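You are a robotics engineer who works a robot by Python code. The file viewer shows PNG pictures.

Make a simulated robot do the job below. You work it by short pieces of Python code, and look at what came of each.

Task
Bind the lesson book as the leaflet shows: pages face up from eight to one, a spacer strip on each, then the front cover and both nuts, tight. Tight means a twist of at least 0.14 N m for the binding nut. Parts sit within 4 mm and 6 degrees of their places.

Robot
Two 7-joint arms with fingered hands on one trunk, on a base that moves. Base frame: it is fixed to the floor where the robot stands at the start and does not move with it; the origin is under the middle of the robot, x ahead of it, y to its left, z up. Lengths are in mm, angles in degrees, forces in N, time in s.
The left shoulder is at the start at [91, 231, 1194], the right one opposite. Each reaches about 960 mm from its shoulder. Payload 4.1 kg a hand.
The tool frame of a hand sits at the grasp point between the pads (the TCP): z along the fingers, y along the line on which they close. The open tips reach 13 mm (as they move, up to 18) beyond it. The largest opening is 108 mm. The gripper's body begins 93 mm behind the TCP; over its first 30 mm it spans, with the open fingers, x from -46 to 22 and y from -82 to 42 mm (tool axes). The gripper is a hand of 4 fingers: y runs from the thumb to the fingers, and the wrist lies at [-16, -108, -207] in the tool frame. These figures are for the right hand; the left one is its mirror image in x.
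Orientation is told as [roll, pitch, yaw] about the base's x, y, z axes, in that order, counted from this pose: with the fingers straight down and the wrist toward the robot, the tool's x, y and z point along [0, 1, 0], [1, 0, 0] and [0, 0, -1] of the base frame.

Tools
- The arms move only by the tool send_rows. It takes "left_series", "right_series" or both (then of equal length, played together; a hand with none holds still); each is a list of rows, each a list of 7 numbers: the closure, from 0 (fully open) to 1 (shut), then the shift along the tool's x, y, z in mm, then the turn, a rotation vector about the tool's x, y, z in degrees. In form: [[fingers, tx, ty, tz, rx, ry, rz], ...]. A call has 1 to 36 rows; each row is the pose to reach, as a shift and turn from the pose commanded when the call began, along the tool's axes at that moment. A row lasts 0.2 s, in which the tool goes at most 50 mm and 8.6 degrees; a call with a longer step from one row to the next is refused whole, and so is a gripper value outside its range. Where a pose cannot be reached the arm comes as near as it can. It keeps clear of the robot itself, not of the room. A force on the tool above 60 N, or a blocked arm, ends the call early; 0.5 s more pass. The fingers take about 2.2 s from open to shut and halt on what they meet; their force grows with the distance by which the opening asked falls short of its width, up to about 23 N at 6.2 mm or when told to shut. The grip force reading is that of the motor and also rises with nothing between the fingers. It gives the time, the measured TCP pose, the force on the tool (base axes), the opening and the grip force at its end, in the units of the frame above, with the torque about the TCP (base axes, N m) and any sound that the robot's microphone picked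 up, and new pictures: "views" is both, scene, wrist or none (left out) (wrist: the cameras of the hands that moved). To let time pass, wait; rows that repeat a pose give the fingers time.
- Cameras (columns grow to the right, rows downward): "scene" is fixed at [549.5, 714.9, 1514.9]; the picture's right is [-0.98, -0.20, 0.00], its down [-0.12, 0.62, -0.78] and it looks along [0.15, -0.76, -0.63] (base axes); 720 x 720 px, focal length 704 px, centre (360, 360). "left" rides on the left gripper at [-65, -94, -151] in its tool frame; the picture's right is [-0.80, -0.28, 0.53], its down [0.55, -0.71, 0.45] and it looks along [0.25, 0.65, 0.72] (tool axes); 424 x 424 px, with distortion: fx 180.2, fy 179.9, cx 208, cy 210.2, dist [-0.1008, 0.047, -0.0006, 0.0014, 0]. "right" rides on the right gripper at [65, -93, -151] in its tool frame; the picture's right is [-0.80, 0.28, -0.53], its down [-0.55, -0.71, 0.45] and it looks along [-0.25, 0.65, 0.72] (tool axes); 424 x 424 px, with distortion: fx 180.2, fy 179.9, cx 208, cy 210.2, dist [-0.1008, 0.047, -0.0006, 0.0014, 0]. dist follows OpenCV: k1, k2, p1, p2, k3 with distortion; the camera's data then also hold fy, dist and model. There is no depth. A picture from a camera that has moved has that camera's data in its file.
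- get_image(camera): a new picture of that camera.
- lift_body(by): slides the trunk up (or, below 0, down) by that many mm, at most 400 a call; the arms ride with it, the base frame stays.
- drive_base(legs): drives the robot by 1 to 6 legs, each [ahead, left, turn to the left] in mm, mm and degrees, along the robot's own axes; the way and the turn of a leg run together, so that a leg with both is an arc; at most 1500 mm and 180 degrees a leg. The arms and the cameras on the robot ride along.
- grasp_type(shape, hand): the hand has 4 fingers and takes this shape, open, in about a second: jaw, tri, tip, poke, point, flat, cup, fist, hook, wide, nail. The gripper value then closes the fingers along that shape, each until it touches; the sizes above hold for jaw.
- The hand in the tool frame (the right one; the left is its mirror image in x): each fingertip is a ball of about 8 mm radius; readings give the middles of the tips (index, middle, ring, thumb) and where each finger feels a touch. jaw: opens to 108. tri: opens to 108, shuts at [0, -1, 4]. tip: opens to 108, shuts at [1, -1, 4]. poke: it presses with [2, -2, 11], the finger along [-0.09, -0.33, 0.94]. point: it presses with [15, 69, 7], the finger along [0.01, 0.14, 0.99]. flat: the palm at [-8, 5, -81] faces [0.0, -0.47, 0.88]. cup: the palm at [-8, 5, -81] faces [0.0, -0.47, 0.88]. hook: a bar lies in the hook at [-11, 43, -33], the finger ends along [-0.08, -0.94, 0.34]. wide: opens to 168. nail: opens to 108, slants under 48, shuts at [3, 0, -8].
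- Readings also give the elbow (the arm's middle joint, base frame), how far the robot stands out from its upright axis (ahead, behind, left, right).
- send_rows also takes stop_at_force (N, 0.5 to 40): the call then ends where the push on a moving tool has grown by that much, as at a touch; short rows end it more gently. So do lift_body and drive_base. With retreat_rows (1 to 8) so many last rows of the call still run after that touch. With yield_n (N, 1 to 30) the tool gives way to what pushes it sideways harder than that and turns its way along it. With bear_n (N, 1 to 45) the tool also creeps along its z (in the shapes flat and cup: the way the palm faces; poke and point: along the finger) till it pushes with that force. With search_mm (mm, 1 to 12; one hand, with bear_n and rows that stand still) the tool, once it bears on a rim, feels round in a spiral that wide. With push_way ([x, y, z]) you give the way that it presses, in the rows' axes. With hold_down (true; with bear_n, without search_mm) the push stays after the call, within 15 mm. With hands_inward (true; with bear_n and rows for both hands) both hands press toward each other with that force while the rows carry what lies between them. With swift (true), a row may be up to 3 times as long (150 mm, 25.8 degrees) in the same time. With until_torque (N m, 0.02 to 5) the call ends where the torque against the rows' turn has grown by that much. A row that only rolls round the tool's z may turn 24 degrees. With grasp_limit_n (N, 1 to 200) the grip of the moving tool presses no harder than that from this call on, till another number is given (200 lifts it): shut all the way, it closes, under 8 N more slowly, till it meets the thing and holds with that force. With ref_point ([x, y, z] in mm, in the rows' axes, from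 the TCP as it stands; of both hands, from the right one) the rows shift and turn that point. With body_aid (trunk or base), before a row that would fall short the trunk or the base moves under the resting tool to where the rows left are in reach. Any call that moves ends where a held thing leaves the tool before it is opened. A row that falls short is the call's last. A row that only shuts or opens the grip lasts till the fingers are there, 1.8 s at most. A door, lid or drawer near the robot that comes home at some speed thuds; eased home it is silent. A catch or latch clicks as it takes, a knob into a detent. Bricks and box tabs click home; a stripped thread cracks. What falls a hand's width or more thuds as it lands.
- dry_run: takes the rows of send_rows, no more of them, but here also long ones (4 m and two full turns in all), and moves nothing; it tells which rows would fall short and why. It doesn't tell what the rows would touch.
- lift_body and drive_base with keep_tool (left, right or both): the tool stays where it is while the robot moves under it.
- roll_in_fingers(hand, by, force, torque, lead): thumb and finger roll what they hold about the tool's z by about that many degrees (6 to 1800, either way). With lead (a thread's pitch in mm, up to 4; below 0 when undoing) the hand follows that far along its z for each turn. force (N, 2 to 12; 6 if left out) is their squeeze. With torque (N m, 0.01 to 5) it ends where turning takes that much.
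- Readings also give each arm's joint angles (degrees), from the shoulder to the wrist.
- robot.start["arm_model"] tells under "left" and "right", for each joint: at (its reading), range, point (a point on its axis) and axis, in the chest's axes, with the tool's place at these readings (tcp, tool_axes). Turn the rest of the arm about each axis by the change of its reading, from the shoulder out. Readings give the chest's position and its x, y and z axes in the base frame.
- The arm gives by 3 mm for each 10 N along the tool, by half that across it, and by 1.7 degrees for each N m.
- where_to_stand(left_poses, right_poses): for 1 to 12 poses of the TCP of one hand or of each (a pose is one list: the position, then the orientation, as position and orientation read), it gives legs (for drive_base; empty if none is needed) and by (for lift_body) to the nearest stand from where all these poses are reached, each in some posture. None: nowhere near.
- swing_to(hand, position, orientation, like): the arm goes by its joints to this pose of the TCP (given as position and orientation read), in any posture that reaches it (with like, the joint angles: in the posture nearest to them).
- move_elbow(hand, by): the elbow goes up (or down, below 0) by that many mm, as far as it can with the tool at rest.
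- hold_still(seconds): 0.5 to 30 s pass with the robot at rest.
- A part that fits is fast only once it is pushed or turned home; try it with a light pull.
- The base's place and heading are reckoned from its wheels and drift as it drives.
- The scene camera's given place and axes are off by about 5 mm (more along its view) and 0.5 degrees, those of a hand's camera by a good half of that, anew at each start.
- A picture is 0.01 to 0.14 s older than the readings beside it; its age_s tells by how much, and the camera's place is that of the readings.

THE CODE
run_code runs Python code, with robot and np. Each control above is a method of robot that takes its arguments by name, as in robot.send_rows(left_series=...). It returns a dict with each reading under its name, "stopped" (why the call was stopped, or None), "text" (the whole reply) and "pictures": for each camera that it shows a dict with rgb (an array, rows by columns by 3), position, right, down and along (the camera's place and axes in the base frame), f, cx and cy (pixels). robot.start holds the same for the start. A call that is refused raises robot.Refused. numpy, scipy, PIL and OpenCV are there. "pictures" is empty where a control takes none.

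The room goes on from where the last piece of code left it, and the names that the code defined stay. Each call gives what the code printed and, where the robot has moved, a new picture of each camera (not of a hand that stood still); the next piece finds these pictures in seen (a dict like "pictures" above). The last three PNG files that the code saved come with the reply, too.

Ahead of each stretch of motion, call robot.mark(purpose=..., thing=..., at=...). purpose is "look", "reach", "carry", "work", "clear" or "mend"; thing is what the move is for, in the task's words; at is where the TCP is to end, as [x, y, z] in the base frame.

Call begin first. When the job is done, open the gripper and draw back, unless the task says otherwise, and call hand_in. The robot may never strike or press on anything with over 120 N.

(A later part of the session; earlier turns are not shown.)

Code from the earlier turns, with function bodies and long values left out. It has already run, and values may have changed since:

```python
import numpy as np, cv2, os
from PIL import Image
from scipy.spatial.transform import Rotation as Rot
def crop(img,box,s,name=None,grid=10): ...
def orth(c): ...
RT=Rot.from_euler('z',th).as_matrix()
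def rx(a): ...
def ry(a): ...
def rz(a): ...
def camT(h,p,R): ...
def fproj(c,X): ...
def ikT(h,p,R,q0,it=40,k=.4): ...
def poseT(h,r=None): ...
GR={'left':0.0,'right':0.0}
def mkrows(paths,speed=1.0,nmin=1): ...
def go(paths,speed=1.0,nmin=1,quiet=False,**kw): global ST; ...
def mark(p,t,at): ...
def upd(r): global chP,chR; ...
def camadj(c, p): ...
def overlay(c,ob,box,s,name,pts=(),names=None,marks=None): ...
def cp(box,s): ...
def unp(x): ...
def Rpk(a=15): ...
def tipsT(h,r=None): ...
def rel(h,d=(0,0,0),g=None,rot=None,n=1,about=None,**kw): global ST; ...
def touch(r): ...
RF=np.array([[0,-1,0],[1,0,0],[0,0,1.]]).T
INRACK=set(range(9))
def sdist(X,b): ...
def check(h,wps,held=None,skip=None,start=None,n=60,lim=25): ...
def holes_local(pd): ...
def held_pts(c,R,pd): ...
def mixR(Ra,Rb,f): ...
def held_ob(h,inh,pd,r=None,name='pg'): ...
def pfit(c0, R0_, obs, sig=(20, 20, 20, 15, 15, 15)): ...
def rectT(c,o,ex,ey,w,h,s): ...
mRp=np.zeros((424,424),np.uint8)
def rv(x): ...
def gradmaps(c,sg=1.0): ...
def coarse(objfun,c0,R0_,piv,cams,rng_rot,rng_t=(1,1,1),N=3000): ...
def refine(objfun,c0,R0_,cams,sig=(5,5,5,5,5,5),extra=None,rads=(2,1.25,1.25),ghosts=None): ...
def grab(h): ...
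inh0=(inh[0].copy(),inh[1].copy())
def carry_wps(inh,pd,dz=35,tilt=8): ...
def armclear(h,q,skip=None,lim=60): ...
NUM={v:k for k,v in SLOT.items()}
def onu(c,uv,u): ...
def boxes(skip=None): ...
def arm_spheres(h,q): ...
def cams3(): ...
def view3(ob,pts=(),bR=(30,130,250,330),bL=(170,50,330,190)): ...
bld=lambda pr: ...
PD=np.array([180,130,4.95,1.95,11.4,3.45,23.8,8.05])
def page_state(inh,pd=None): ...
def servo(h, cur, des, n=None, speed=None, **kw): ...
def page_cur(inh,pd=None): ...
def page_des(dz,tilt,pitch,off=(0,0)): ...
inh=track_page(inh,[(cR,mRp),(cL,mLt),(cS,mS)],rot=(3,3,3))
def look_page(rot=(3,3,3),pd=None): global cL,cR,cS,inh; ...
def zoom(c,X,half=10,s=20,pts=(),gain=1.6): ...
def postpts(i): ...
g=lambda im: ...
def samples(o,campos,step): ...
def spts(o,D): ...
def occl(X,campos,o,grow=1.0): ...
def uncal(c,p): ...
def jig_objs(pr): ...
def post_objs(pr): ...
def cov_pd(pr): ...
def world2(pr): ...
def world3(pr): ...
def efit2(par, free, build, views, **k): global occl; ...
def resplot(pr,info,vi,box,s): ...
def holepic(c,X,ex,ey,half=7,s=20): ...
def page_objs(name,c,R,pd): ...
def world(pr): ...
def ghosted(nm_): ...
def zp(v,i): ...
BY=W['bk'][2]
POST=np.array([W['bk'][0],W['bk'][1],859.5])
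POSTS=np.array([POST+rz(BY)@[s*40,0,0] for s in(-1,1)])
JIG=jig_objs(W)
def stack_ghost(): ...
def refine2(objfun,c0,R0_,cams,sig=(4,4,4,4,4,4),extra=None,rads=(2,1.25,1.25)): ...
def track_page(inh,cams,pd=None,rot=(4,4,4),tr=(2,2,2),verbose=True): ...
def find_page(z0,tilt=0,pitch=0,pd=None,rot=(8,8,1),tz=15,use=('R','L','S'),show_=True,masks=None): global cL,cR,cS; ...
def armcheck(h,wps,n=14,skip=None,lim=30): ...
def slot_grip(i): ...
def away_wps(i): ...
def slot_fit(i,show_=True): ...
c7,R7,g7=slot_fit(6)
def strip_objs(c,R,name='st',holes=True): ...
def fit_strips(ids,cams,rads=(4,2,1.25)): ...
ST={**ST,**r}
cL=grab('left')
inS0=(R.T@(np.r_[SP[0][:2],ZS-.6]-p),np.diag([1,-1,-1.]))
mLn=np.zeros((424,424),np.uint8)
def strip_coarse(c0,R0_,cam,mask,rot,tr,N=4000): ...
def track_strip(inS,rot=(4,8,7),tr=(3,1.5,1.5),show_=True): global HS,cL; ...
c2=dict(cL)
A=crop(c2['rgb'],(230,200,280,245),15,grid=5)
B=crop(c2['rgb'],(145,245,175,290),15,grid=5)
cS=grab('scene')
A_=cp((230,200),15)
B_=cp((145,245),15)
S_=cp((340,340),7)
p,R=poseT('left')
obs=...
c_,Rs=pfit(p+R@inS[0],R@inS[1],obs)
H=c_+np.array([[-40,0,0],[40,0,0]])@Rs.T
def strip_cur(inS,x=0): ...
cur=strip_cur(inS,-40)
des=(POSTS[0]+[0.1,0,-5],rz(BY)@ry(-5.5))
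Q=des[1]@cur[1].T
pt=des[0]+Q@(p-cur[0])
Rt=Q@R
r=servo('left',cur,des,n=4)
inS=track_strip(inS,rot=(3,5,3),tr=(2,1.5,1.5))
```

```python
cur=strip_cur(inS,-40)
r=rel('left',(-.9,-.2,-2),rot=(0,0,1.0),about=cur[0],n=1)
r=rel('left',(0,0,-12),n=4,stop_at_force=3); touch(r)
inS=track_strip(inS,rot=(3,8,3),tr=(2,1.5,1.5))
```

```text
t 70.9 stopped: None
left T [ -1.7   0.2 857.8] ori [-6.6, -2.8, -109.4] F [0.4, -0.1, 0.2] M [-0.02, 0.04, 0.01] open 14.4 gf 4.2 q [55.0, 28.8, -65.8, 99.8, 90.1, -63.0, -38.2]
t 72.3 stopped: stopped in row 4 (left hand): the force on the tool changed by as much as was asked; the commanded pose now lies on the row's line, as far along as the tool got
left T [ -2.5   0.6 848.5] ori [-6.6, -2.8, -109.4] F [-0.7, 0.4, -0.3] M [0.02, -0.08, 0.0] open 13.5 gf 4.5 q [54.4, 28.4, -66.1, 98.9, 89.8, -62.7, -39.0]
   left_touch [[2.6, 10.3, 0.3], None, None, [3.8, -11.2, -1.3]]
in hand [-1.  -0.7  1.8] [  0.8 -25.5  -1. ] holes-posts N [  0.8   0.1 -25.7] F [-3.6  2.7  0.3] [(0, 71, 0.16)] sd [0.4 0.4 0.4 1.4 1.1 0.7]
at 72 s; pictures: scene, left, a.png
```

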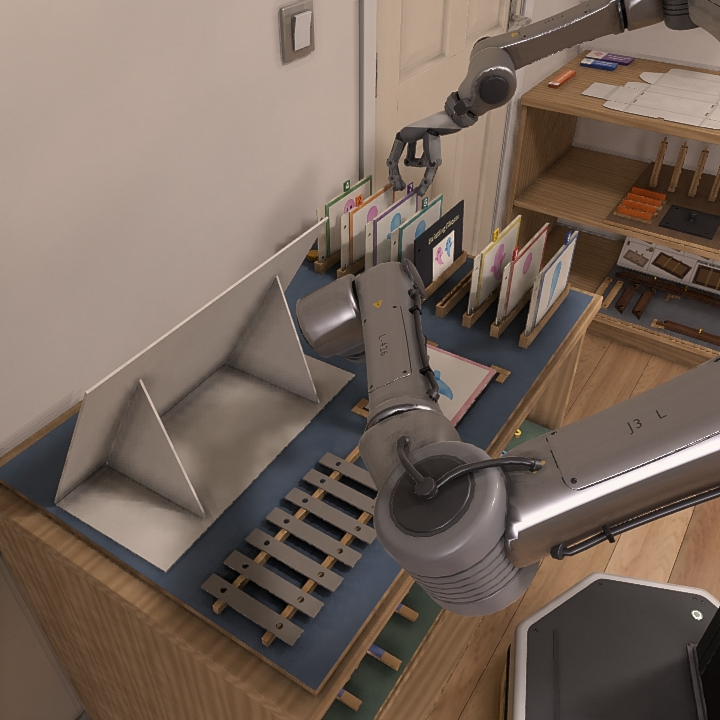

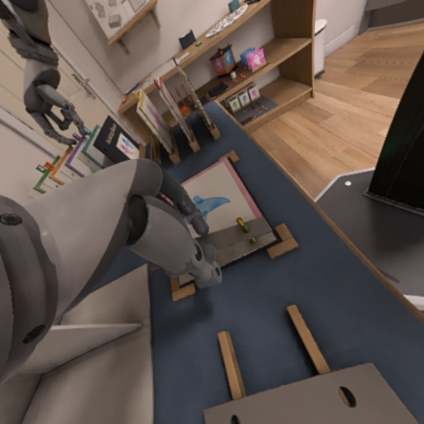

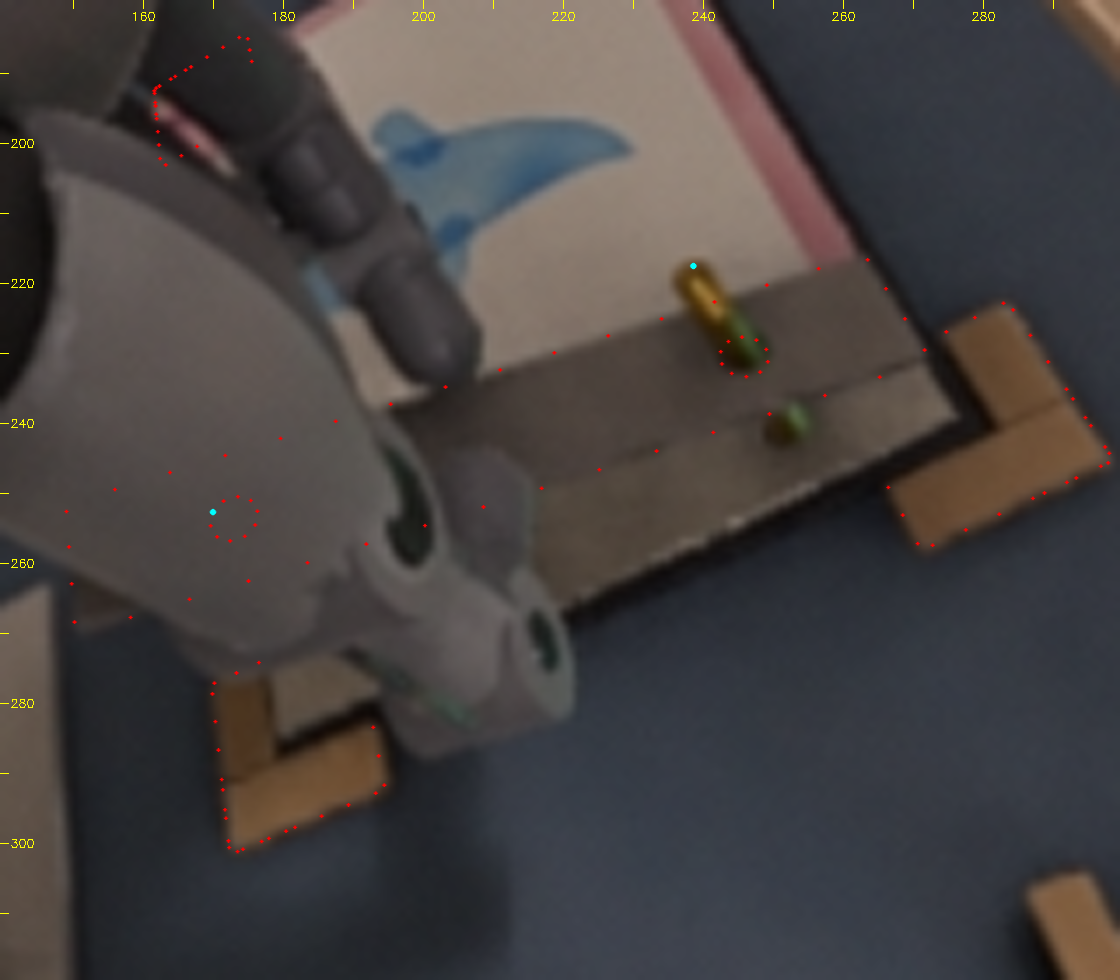

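```python
p,R=poseT('left'); upd(ST)
cur=strip_cur(inS,-40); des=(POSTS[0]+[0.6,0.1,-9.5],rz(BY)@ry(-8.5))
Q=des[1]@cur[1].T; pt=des[0]+Q@(p-cur[0]); Rt=Q@R
for dz in(0,-15,-40):
    q2,e,mg=ikT('left',pt+[0,0,dz],Rt,ST['left_joint angles'],it=15,k=0); print(q2,armclear('left',q2,lim=90))
check('left',[(pt,Rt,1.)],lim=60)
mark('mend','spacer strip',pt)
r=servo('left',cur,des,n=5); touch(r); upd(r); print(armclear('left',r['left_joint angles'],lim=90))
inS=track_strip(inS,rot=(3,5,3),tr=(2,1.5,1.5))
cS=grab('scene'); c_,Rs=strip_cur(inS); overlay(cS,strip_objs(c_,Rs),(345,345,455,425),9,'b.png',pts=POSTS)
```

```text
[ 59.   23.8 -66.   88.3  99.9 -71.2 -40.3] {'board': (40, 9), 'fin': (55, 9)}
[ 58.2  23.  -66.6  86.6  99.4 -70.6 -41.8] {'board': (46, 9), 'fin': (51, 9)}
[ 56.8  21.6 -67.5  83.6  98.5 -69.8 -44.4] {'board': (58, 9), 'fin': (48, 8)}
clear: {('hand', 'table'): (31.1, np.float64(0.0), 1), ('hand', 'stack'): (24.0, np.float64(0.0), 1), ('hand', 'postN'): (19.8, np.float64(0.0), 0), ('hand', 'postF'): (17.8, np.float64(0.0), 15), ('hand', 'fin'): (37.6, np.float64(1.0), 18), ('hand', 'board'): (38.8, np.float64(1.0), 19)}
t 73.8 stopped: None
left T [  0.1  -0.9 857.5] ori [-17.2, -0.9, -110.4] F [-1.6, 0.9, -1.2] M [0.01, 0.02, 0.03] open 14.4 gf 3.9 q [58.4, 24.0, -65.3, 89.0, 99.3, -71.5, -39.7]
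   left_touch [[2.4, 9.5, 0.0], None, None, [4.0, -10.9, -0.9]]
{'board': (42, 9), 'fin': (57, 9)}
in hand [ 0.2 -1.3  1.7] [  5.7 -31.   -3. ] holes-posts N [  3.3   2.6 -13.1] F [ 1.  -1.5  5.8] [(0, 64, 0.15)] sd [0.6 0.4 0.6 1.5 1.1 0.9]
at 74 s; pictures: scene, left, a.png, b.png
```

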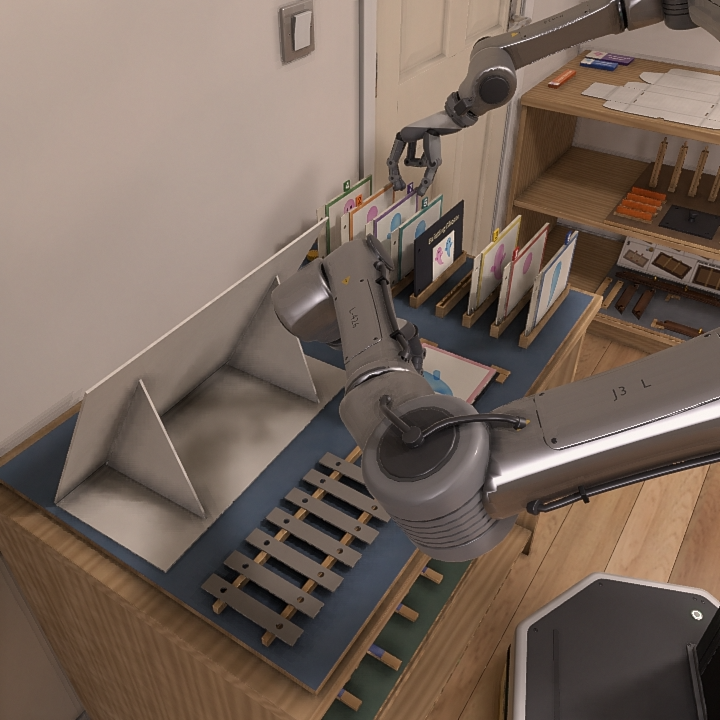

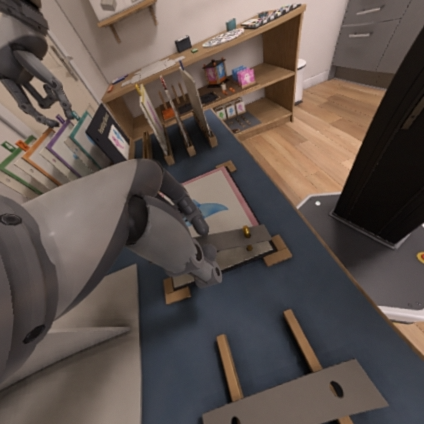

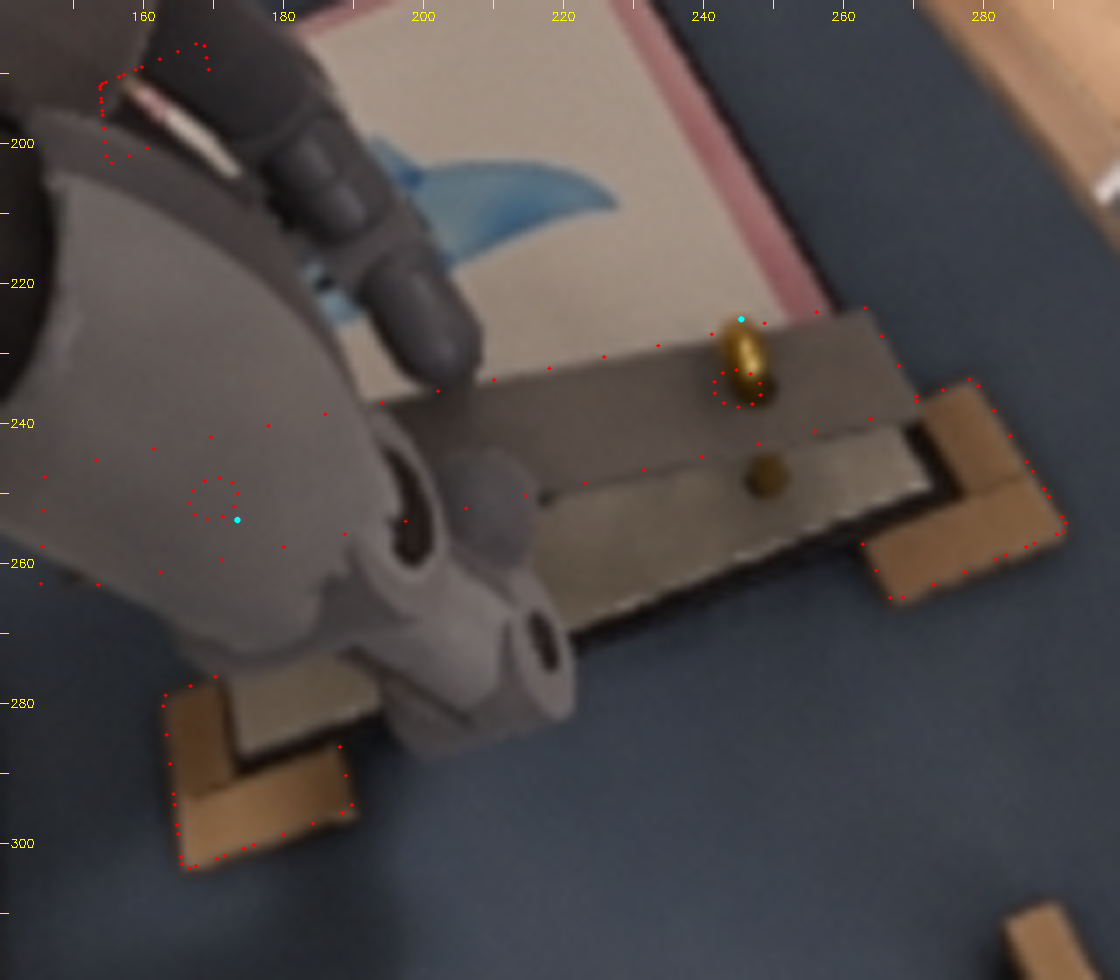

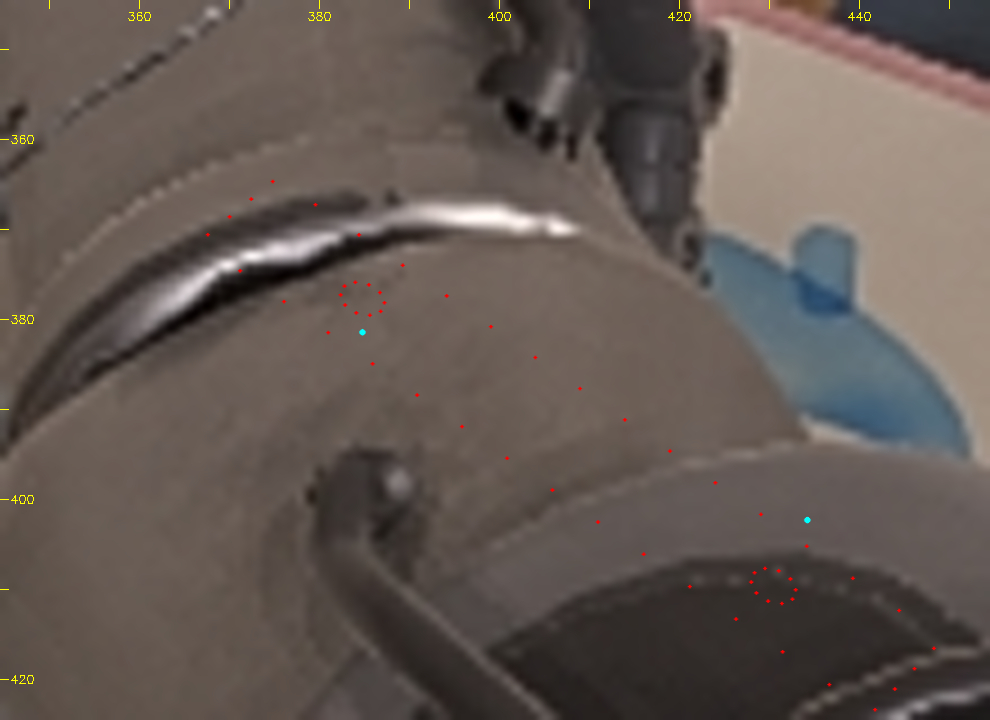

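```python
def pick_page(i,g):
    global inh,inh0
    pd=PD if i!=4 else PDC
    tgt=g+[1.5,-.6,1.0]
    mark('reach','page %s'%NUM[i] if i!=4 else 'front cover',tgt)
    r=go({'right':[(tgt,Rpk(),GR['right'])]},speed=.25,stop_at_force=5); touch(r)
    if r['stopped']: return r
    r=rel('right',g=1.0,hold=4,grasp_limit_n=10); touch(r); print(r['right_fingertips'])
    return r
r=pick_page(6,g7)
p,R=poseT('right'); inh=(R.T@(c7-p),R.T@R7); inh0=inh; print(inh[0])
# waiting pose search: right camera must see both posts past the page
INRACK.discard(6)
tp=np.array([POSTS[0],POSTS[1],POSTS[1]+[25,10,0],POSTS[1]+[25,-10,0],POSTS[0]+[-25,10,0],POSTS[0]+[-25,-10,0]])
for ang in(50,65,80,90):
  for pt in([70,-230,1010],[60,-215,980],[70,-240,1040]):
    Rt=rx(-10*ang/90)@ry(ang)@Rpk(); pt=np.array(pt,float); c=orth(camT('right',pt,Rt)); uv=fproj(c,tp)
    pgo=page_objs('pg',pt+Rt@inh[0],Rt@inh[1],PD); hid=occl(tp,c['position'],pgo['pgb'],8)|occl(tp,c['position'],pgo['pgs'],8)
    hp=pt+held_pts(*inh,PD)@Rt.T; Bx=boxes(); dmin=min(sdist(hp,b).min() for b in Bx.values())
    print(ang,pt,'cam',c['position'].round(),uv[:2].round().tolist(),hid.astype(int),'page clear',round(dmin),'vmax',hp[:,1].max().round(),np.linalg.norm(c['position']-POSTS[1]).round())
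```

```text
t 75.4 stopped: None
right T [ 242.8 -406.6  917.9] ori [15.2, -0.1, -21.5] F [0.0, -0.5, 0.3] M [-0.01, 0.02, 0.02] open 27.5 gf 0.0 q [22.2, 89.8, -44.9, 91.1, -103.1, 27.4, -136.1]
   left_touch [[1.6, 10.1, -0.5], None, None, [3.9, -11.1, -0.9]]
t 77.7 stopped: None
right T [ 242.9 -406.7  917.8] ori [15.2, -0.1, -21.5] F [0.8, 0.1, 0.4] M [0.01, -0.02, 0.02] open 0.9 gf 9.9 q [22.2, 89.8, -44.9, 91.1, -103.1, 27.4, -136.2]
   left_touch [[1.6, 9.2, -1.5], None, None, [4.1, -11.4, -1.2]]
   right_touch [[10.1, 1.3, 4.0], [-9.7, 0.6, 3.3], None, [1.5, -3.5, 2.9]]
[[9.9, 6.2, 4.1], [-10.4, 6.2, 3.9], [-26.4, -5.8, -68.6], [1.1, -9.9, 3.1]]
[40.4  2.9 62.9]
50 [  70. -230. 1010.] cam [ 134. -190. 1183.] [[64.0, 218.0], [76.0, 178.0]] [0 1 0 0 0 0] page clear 0 vmax -84.0 388.0
50 [  60. -215.  980.] cam [ 124. -175. 1153.] [[62.0, 221.0], [75.0, 177.0]] [0 1 0 0 0 0] page clear 7 vmax -69.0 353.0
50 [  70. -240. 1040.] cam [ 134. -200. 1213.] [[70.0, 212.0], [81.0, 175.0]] [0 1 0 0 0 0] page clear 15 vmax -94.0 418.0
65 [  70. -230. 1010.] cam [ 178. -188. 1159.] [[75.0, 199.0], [78.0, 160.0]] [1 0 0 0 0 1] page clear 21 vmax -85.0 381.0
65 [  60. -215.  980.] cam [ 168. -173. 1129.] [[72.0, 204.0], [76.0, 161.0]] [1 0 0 0 0 0] page clear 9 vmax -70.0 346.0
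65 [  70. -240. 1040.] cam [ 178. -198. 1189.] [[80.0, 192.0], [84.0, 155.0]] [1 0 0 0 1 1] page clear 42 vmax -95.0 409.0
80 [  70. -230. 1010.] cam [ 214. -188. 1125.] [[82.0, 181.0], [77.0, 142.0]] [1 0 0 0 1 1] page clear 47 vmax -86.0 371.0
80 [  60. -215.  980.] cam [ 204. -173. 1095.] [[79.0, 188.0], [73.0, 147.0]] [1 0 0 0 1 1] page clear 29 vmax -71.0 337.0
80 [  70. -240. 1040.] cam [ 214. -198. 1155.] [[86.0, 171.0], [82.0, 134.0]] [1 0 0 0 1 1] page clear 73 vmax -96.0 398.0
90 [  70. -230. 1010.] cam [ 233. -191. 1098.] [[85.0, 169.0], [74.0, 130.0]] [0 0 0 0 1 1] page clear 63 vmax -87.0 363.0
90 [  60. -215.  980.] cam [ 223. -176. 1068.] [[83.0, 177.0], [70.0, 137.0]] [1 0 0 0 1 1] page clear 47 vmax -72.0 330.0
90 [  70. -240. 1040.] cam [ 233. -201. 1128.] [[88.0, 158.0], [79.0, 120.0]] [0 0 0 0 0 0] page clear 91 vmax -97.0 388.0
at 78 s; pictures: scene, right
```

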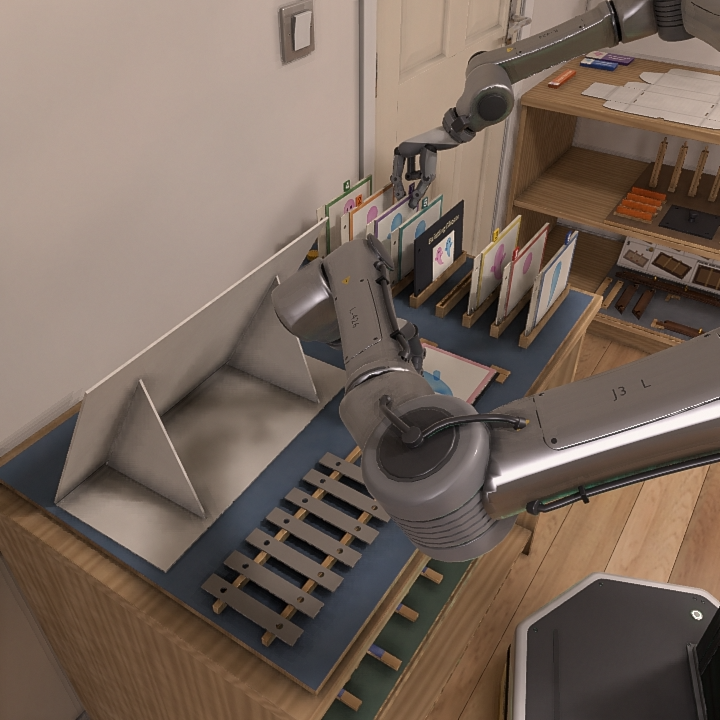

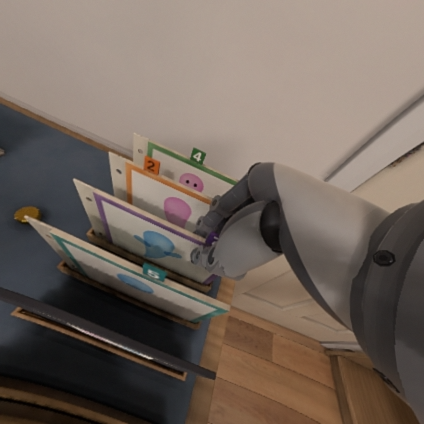

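```python
def inh_turn(inh,x):
    piv=np.array([0,-1.5,3.3]); R2=inh[1]@rv(x); return (piv+R2@(inh[1].T@(inh[0]-piv)),R2)
def tcp_des(inh,pd,des):
    Rt=des[1]@inh[1].T; return des[0]-Rt@(inh[0]+inh[1]@holes_local(pd).mean(0)),Rt
SAG=np.array([8,-3,3.])
def wait_wps(inh,pd,pw_=(60,-225,990)):
    p,R=poseT('right'); _,Rh=tcp_des(inh_turn(inh,SAG),pd,page_des(10,12,-6)); pw_=np.array(pw_,float)
    top=1082
    return [(p+[0,0,36],R,1.),(np.array([p[0]+(pw_[0]-p[0])*.08,-365,top]),mixR(R,Rh,.05),1.),(np.array([p[0]+(pw_[0]-p[0])*.6,-275,top-12]),mixR(R,Rh,.55),1.),(pw_,Rh,1.)]
wR=wait_wps(inh,PD)
check('right',wR,held_pts(*inh,PD),skip=6); check('right',wR,held_pts(*inh_turn(inh,[0,0,9]),PD),skip=6); armcheck('right',wR)
d=robot.dry_run(**mkrows({'right':wR},speed=.75)); print(d['text'])
```

```text
clear: {('hand', 'pg5'): (12.9, np.float64(0.0), 12), ('hand', 'pg7'): (17.8, np.float64(0.0), 5), ('held', 'table'): (-1.3, np.float64(0.0), 56), ('held', 'tab5'): (17.2, np.float64(0.32), 49), ('hand', 'pg4'): (9.9, np.float64(1.0), 6)}
clear: {('hand', 'pg5'): (12.9, np.float64(0.0), 12), ('hand', 'pg7'): (17.8, np.float64(0.0), 5), ('held', 'table'): (-22.3, np.float64(0.0), 0), ('held', 'pg5'): (18.4, np.float64(0.32), 14), ('held', 'tab5'): (17.8, np.float64(0.32), 42), ('hand', 'pg4'): (9.9, np.float64(1.0), 6)}
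arm: {} end q [  46.   59.  -57.   67.  -62.  111. -118.]
every row is in reach
right fingertips at the last pose, as now bent (base frame): [[611.0, -240.0, 982.0], [598.0, -255.0, 986.0], [643.0, -314.0, 999.0], [608.0, -246.0, 999.0]]
at 78 s; pictures: scene
```

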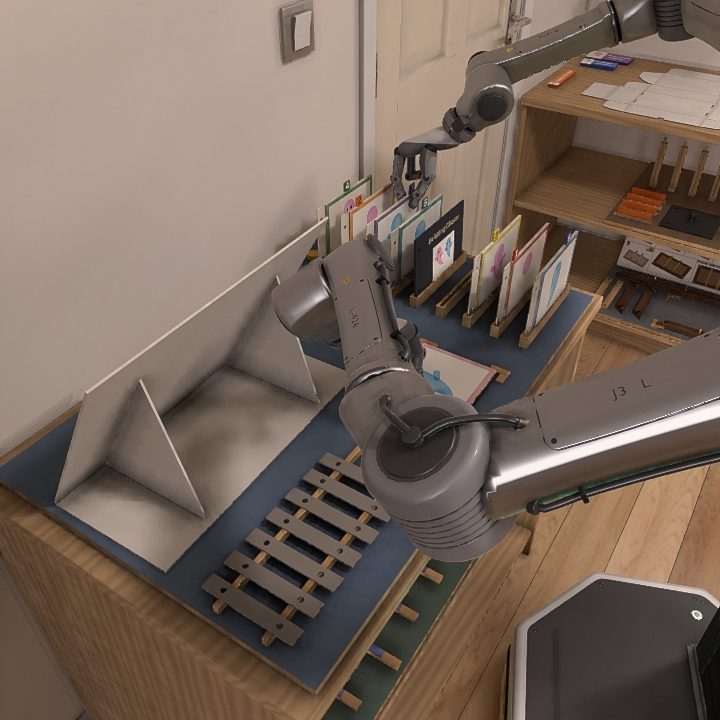

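```python
PW=(60,-220,1000)
wR=wait_wps(inh,PD,PW)
mark('carry','page 7',PW)
r=go({'right':wR},speed=.75); touch(r); upd(r)
cR,cL,cS=cams3()
inh=track_page(inh_turn(inh0,SAG),[(cR,mRp)],rot=(9,9,9))
c_,Rs=strip_cur(inS)
overlay(cR,{**held_ob('right',inh,PD),**strip_objs(c_,Rs),**JIG},(30,90,240,300),5,'a.png',pts=POSTS)
u=fproj(cR,POSTS[1])[0].astype(int); c2=dict(cR); c2['rgb']=np.clip(255*(cR['rgb']/255.)**.6,0,255).astype(np.uint8)
overlay(c2,{},(u[0]-30,u[1]-30,u[0]+40,u[1]+50),13,'b.png',pts=POSTS)
```

```text
t 82.6 stopped: None
right T [  59.9 -219.2  999.4] ori [-94.9, 79.9, -136.4] F [-0.8, -0.6, -0.9] M [-0.03, -0.04, 0.02] open 0.0 gf 9.8 q [49.9, 61.9, -63.6, 69.8, -56.4, 107.6, -117.2]
   left_touch [[2.0, 9.6, -1.1], None, None, [4.3, -10.5, -0.8]]
   right_touch [[10.1, 1.8, 4.7], [-8.6, 0.7, 4.4], None, [-0.6, -5.0, 3.0]]
turn in hand [ 1.5 -6.7 16.3] grip on page [55.1 50.7  2.5] [(0, 172, 0.19)]
at 83 s; pictures: scene, right, a.png, b.png
```

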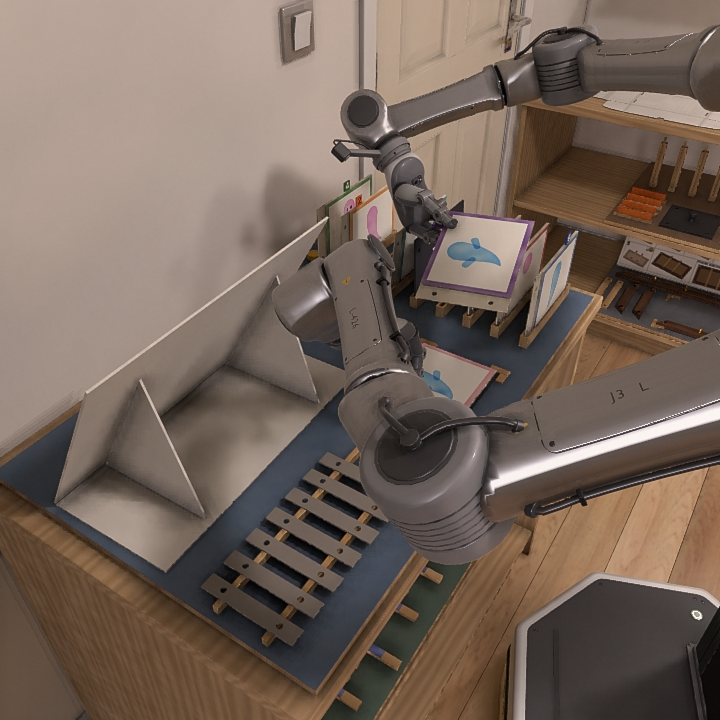

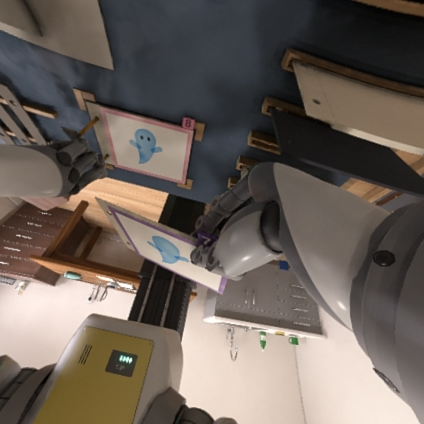

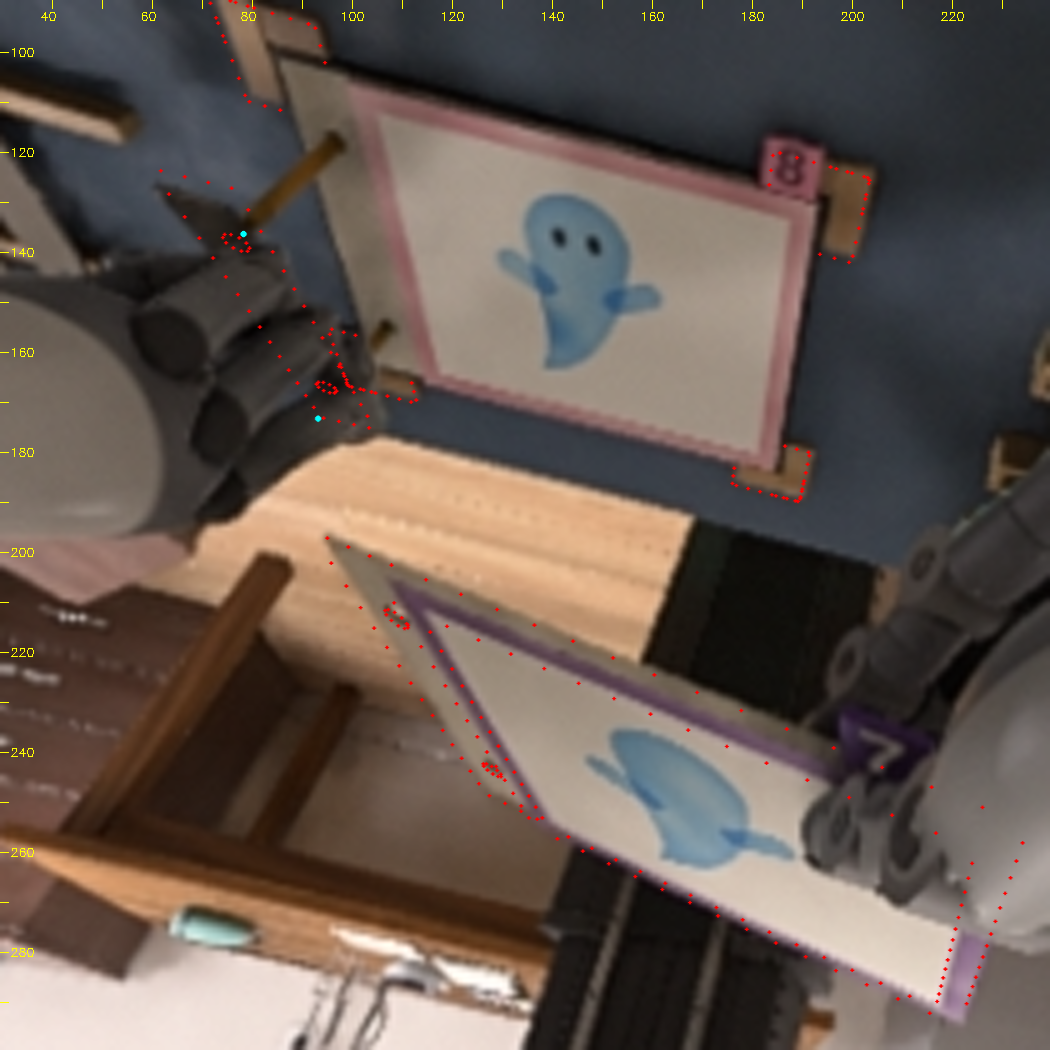

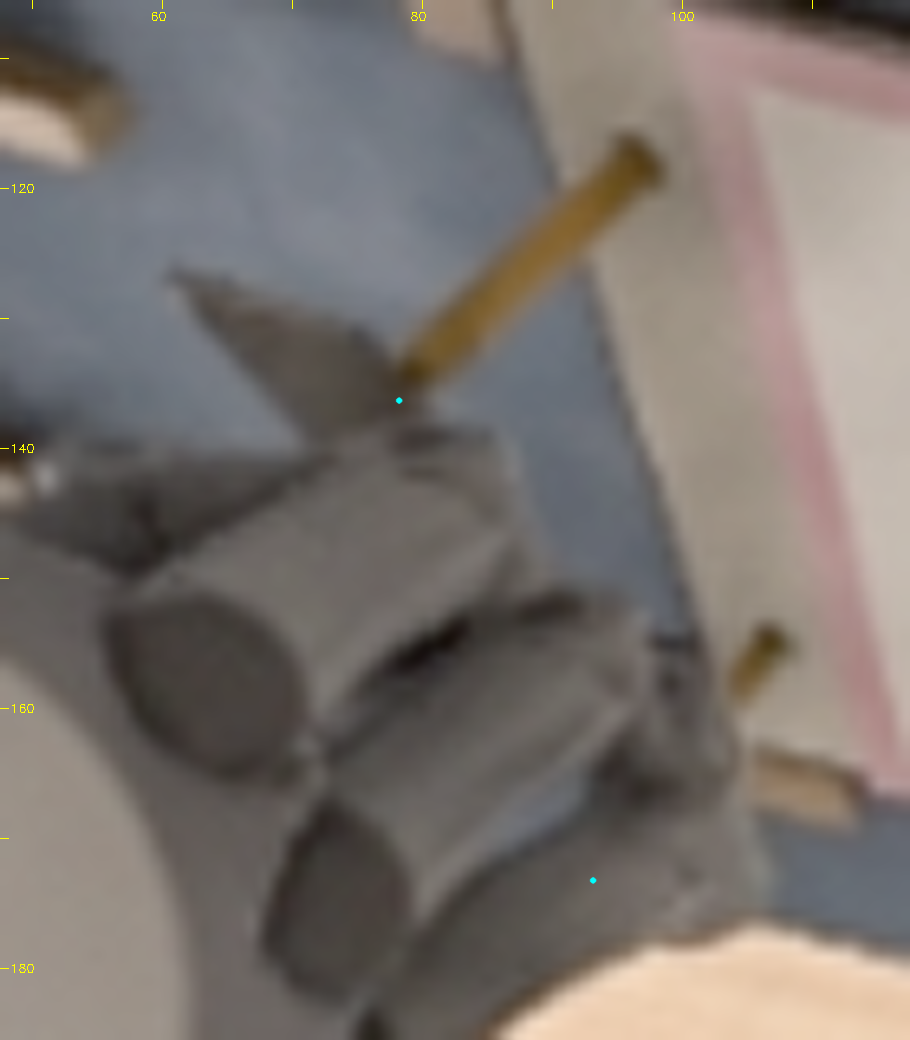

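```python
NAILSPH=np.array([[-2,14,-9,9],[-3,24,-20,11],[-4,34,-35,11],[-6,40,-52,13],[-8,30,-92,18],[9,-3,-58,10],[10,10,-42,11],[10,28,-45,12],[10,27,-70,12],[27,-6,-65,10],[28,8,-44,11],[28,26,-46,12],[28,26,-70,12],[28,26,-95,19],[12,5,-105,33],[14,-30,-130,36],[-1,-16,-9,9],[0,-28,-15,10],[2,-40,-24,12],[8,-42,-50,15],[12,-40,-85,24],[16,-70,-158,44]],float)
def sphmask(c,X,rad,base=None):
    m=np.zeros(c['rgb'].shape[:2],np.uint8) if base is None else base.copy()
    g=np.random.default_rng(0).normal(size=(120,3)); g/=np.linalg.norm(g,axis=1)[:,None]
    for x,r_ in zip(X,rad):
        Pt=x+g*r_; d=Pt-c['position']; Pt=Pt[(d@c['along'])/np.linalg.norm(d,axis=1)>.35]
        if len(Pt)>3: cv2.fillConvexPoly(m,cv2.convexHull(fproj(c,Pt).round().astype(np.int32)),1)
    return m
def maskR_now(c):
    p,R=poseT('left'); m=sphmask(c,p+NAILSPH[:,:3]@R.T,NAILSPH[:,3],mRp)
    if HOLD_PAGE:
        p,R=poseT('right'); X=p+held_pts(*inh,PD+[8,12,0,0,0,0,0,0])@R.T; cv2.fillConvexPoly(m,cv2.convexHull(fproj(c,X).round().astype(np.int32)),1)
    return m
HOLD_PAGE=True
def strip_refine(c,Rs,onpost=(),show_=True,rads=(1.5,1.25,1.0)):
    global HS
    p,R=poseT('left'); mr=maskR_now(cR); cams=[(cL,mLn),(cR,mr)]; fun=lambda c,R_:strip_objs(c,R_,holes=not onpost)
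    tc=[t for t in ST.get('left_touch') or [] if t is not None]; m=np.mean(tc,0) if len(tc)==2 else None
    def ex(c,Rs):
        e=[]
        if m is not None:
            d=(p+R@m-c)@Rs; e+=[d[1]/.6,d[2]/.8,(Rs[:,2]@(R@(np.array(tc[0])-tc[1])))/21/.06]
        for i in onpost: e+=list((c+Rs@[80*i-40,0,0]-POSTS[i])[:2]/.6)
        return np.array(e)
    c,Rs,info=refine2(fun,c,Rs,cams,extra=ex,rads=rads)
    H=c+np.array([[-40,0,0],[40,0,0]])@Rs.T; out=(R.T@(c-p),R.T@Rs); HS=H
    print('in hand',out[0],np.degrees(Rot.from_matrix(inS0[1].T@out[1]).as_rotvec()),'holes-posts N',H[0]-POSTS[0],'F',H[1]-POSTS[1],'pitch %.1f'%-np.degrees(np.arcsin(Rs[2,0])),info['stat'],'sd',info['sd']['x'])
    if show_:
        ob={**strip_objs(c,Rs),**JIG}; br=lambda c_:{**c_,'rgb':np.clip(255*(c_['rgb']/255.)**.7,0,255).astype(np.uint8)}
        A=overlay(br(camadj(cL,info['pr']['c0'])),ob,(140,190,290,310),5,None,pts=POSTS)
        u=fproj(cR,POSTS[1])[0].astype(int); x0=max(0,u[0]-25); c2=br(camadj(cR,info['pr']['c1'])); c2['rgb']=np.where(mr[...,None]>0,c2['rgb']*[.8,.9,1],c2['rgb']).astype(np.uint8)
        B=overlay(c2,ob,(x0,u[1]-30,x0+60,u[1]+45),8,None,pts=POSTS)
        Image.fromarray(np.hstack([A,B])).save('a.png')
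    return out
A_=cp((140,180),7); B_=cp((u[0]-30,u[1]-30),13); c_,Rs=strip_cur(inS)
c_,Rs=pfit(c_,Rs,[(cL,(-64.9,-10.5,.6),A_(868,308)),(cL,(-64.9,10.5,0),A_(920,414)),(cR,(64.9,10.5,0),B_(163,268)),(cR,(64.9,-10.5,0),B_(352,322))],sig=(2,2,2,3,4,3))
inS=strip_refine(c_,Rs,onpost=(0,))
```

```text
pfit [-1.6  1.1 -0.3 -2.3 -3.2 -0.2] res [-0.3 -0.   0.2 -0.  -0.6 -0.2  0.7  0.1]
in hand [-2.5 -0.6  5.5] [ -0.1 -36.   -2.6] holes-posts N [  0.5   0.5 -19.2] F [-3.8 -1.   6.7] pitch -18.9 [(0, 64, 0.19), (1, 72, 0.22)] sd [0.3 0.2 0.3 1.2 0.2 0.4]
at 83 s; pictures: a.png
```

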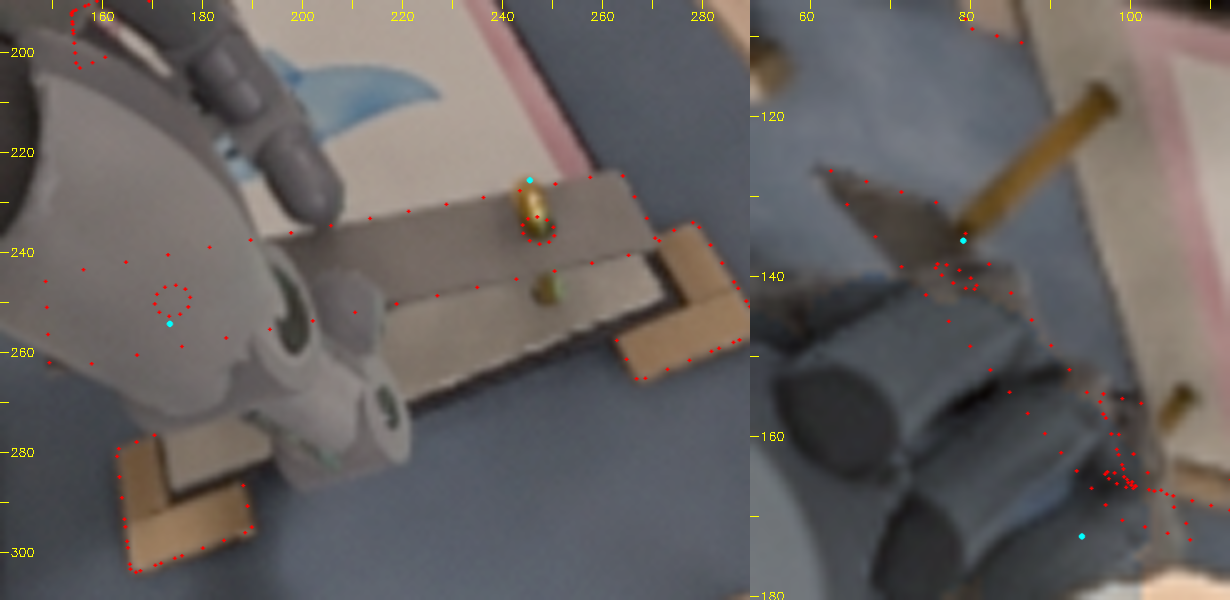

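```python
def look_strip(onpost=(),guess=None):
    global cR,cL,inS
    cR,cL=grab('right'),grab('left'); c_,Rs=guess or strip_cur(inS); inS=strip_refine(c_,Rs,onpost=onpost,rads=(3,1.5,1.0))
mark('mend','spacer strip',poseT('left')[0])
r=rel('left',(0,.5,-3),n=2,hold=4,grasp_limit_n=8); print(r['left_mean force'],r['left_mean force']@RT); touch(r)
Rg=rz(-.7)@ry(-15.5); cg=POSTS[0]+[.5,.5,-19.2]+Rg@[40,0,0]
look_strip((0,),(cg,Rg))
```

```text
t 84.3 stopped: None
left T [ -0.1  -1.5 853.9] ori [-17.2, -0.9, -110.4] F [0.6, -0.7, 0.6] M [-0.04, -0.01, 0.06] open 12.4 gf 8.0 q [58.4, 24.0, -65.3, 89.3, 99.2, -71.4, -39.5]
[-0.21, -1.09, -0.01] [ 0.2 -1.1 -0. ]
   left_touch [[1.9, 9.7, -0.3], None, None, [4.0, -9.9, -1.3]]
   right_touch [[9.8, 2.3, 5.4], [-7.7, 0.3, 5.5], None, [-0.3, -4.3, 3.1]]
in hand [-2.7 -0.7  5. ] [ -1.4 -35.7  -3.3] holes-posts N [  0.4   0.1 -22.3] F [-3.8 -1.6  3.2] pitch -18.6 [(0, 64, 0.15), (1, 66, 0.21)] sd [0.4 0.2 0.3 1.2 0.2 0.3]
at 84 s; pictures: scene, a.png
```

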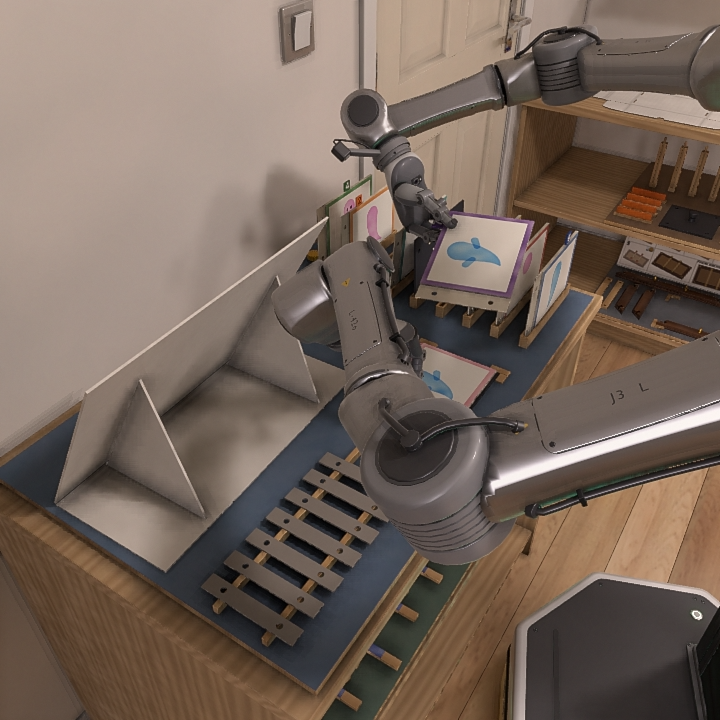

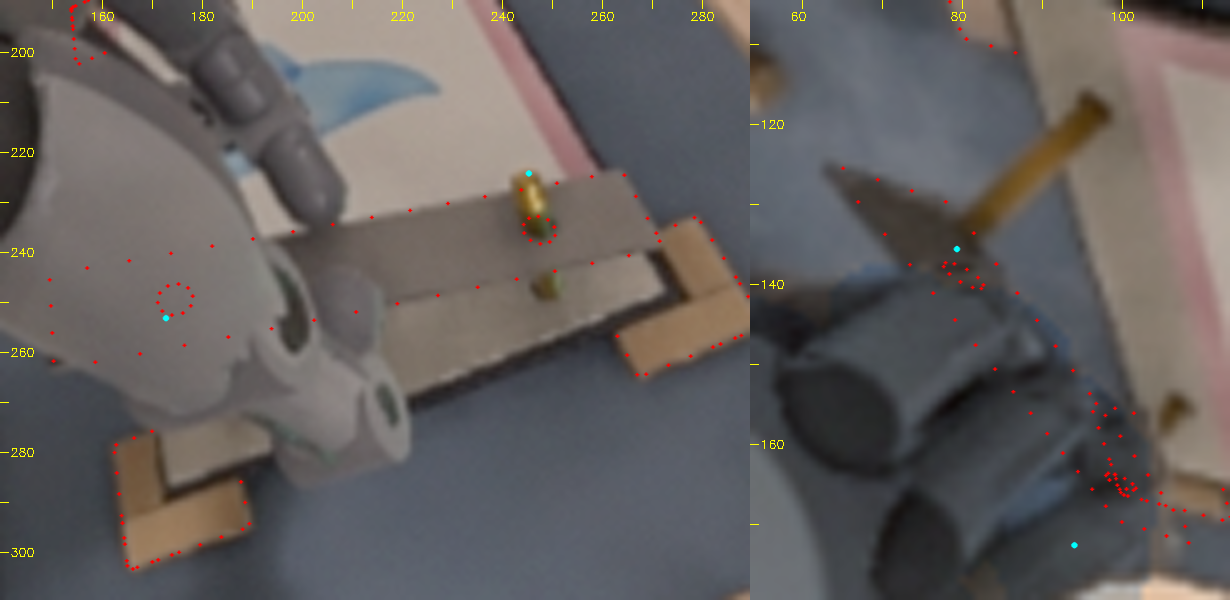

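```python
r=rel('left',(-.3,0,26),n=6,stop_at_force=3); touch(r)
look_strip()
```

```text
t 86.0 stopped: None
left T [  0.4  -0.1 880. ] ori [-17.3, -0.7, -110.3] F [-0.1, 0.7, -1.4] M [0.0, 0.01, 0.0] open 11.7 gf 7.7 q [59.8, 25.2, -64.1, 91.8, 100.2, -72.5, -37.1]
   left_touch [[1.7, 10.4, 0.3], None, None, [3.7, -9.9, 0.0]]
   right_touch [[10.1, 1.8, 4.9], [-8.1, -0.1, 5.5], None, [0.2, -5.5, 3.6]]
in hand [-1.9 -0.2  3.8] [  1.8 -38.1  -4.1] holes-posts N [2.5 2.2 3.2] F [-2.8 -2.  31.7] pitch -20.8 [(0, 74, 0.19), (1, 76, 0.21)] sd [0.3 0.2 0.3 1.  0.2 0.4]
at 86 s; pictures: scene, left, a.png
```

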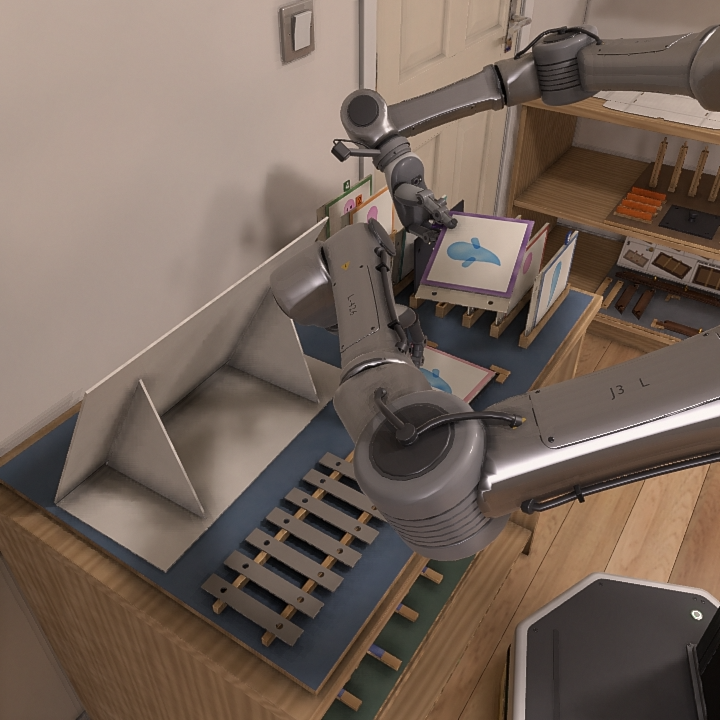

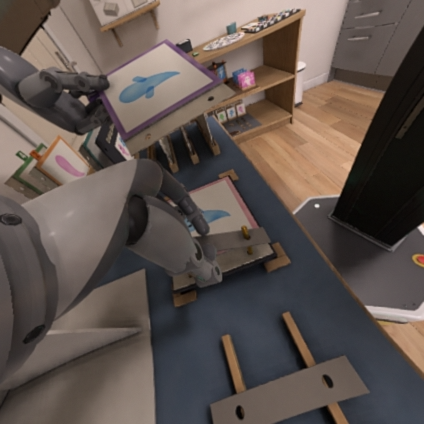

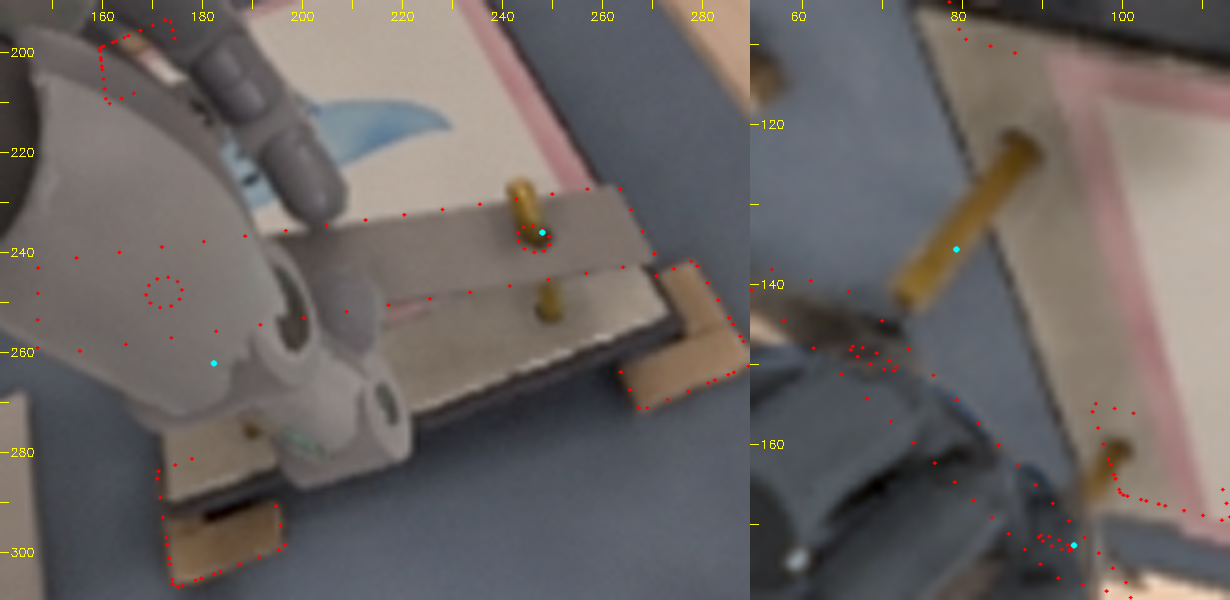

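```python
cR,cL,cS=cams3()
overlay(cR,JIG,(55,80,225,210),6,'a.png',pts=POSTS)
overlay(cL,JIG,(160,160,310,320),6,'b.png',pts=POSTS)
Rp=rz(BY)@rx(7)@RF; hm=np.r_[POST[:2],826]; c0_=hm-Rp@holes_local(PD).mean(0); fun=lambda c,Rr:page_objs('pg',c,Rr,PD)
mr=maskR_now(cR); p,R=poseT('left'); c_,Rs=strip_cur(inS)
ml=mLn.copy(); cv2.fillConvexPoly(ml,fproj(cL,c_+np.array([[-68,-13,0],[-68,13,0],[68,13,0],[68,-13,0.]])@Rs.T).astype(np.int32),1)
c1,R1_=coarse(fun,c0_,Rp,hm,[(cR,mr),(cL,ml)],(6,4,3),(5,5,10)); c1,R1_,info=refine(fun,c1,R1_,[(cR,mr),(cL,ml)])
print('corners',[(c1+R1_@[x,y,0]).round(1) for x in(-90,90) for y in(-65,65)],info['stat']); print('flat was',[(np.array([-1.35,-.8,805.7])+rz(.85)@RF@[x+78,y,0]).round(1) for x in(-90,90) for y in(-65,65)])
```

```text
corners [array([-64.6,  15.1, 828.3]), array([ 65.4,  15.1, 828.5]), array([ -64.6, -163.5,  806. ]), array([  65.4, -163.5,  806.2])] [(0, 141, 0.16), (1, 60, 0.14)]
flat was [array([-66.5,  10.2, 805.7]), array([ 63.5,  12.2, 805.7]), array([ -63.9, -169.7,  805.7]), array([  66.1, -167.8,  805.7])]
at 86 s; pictures: a.png, b.png
```

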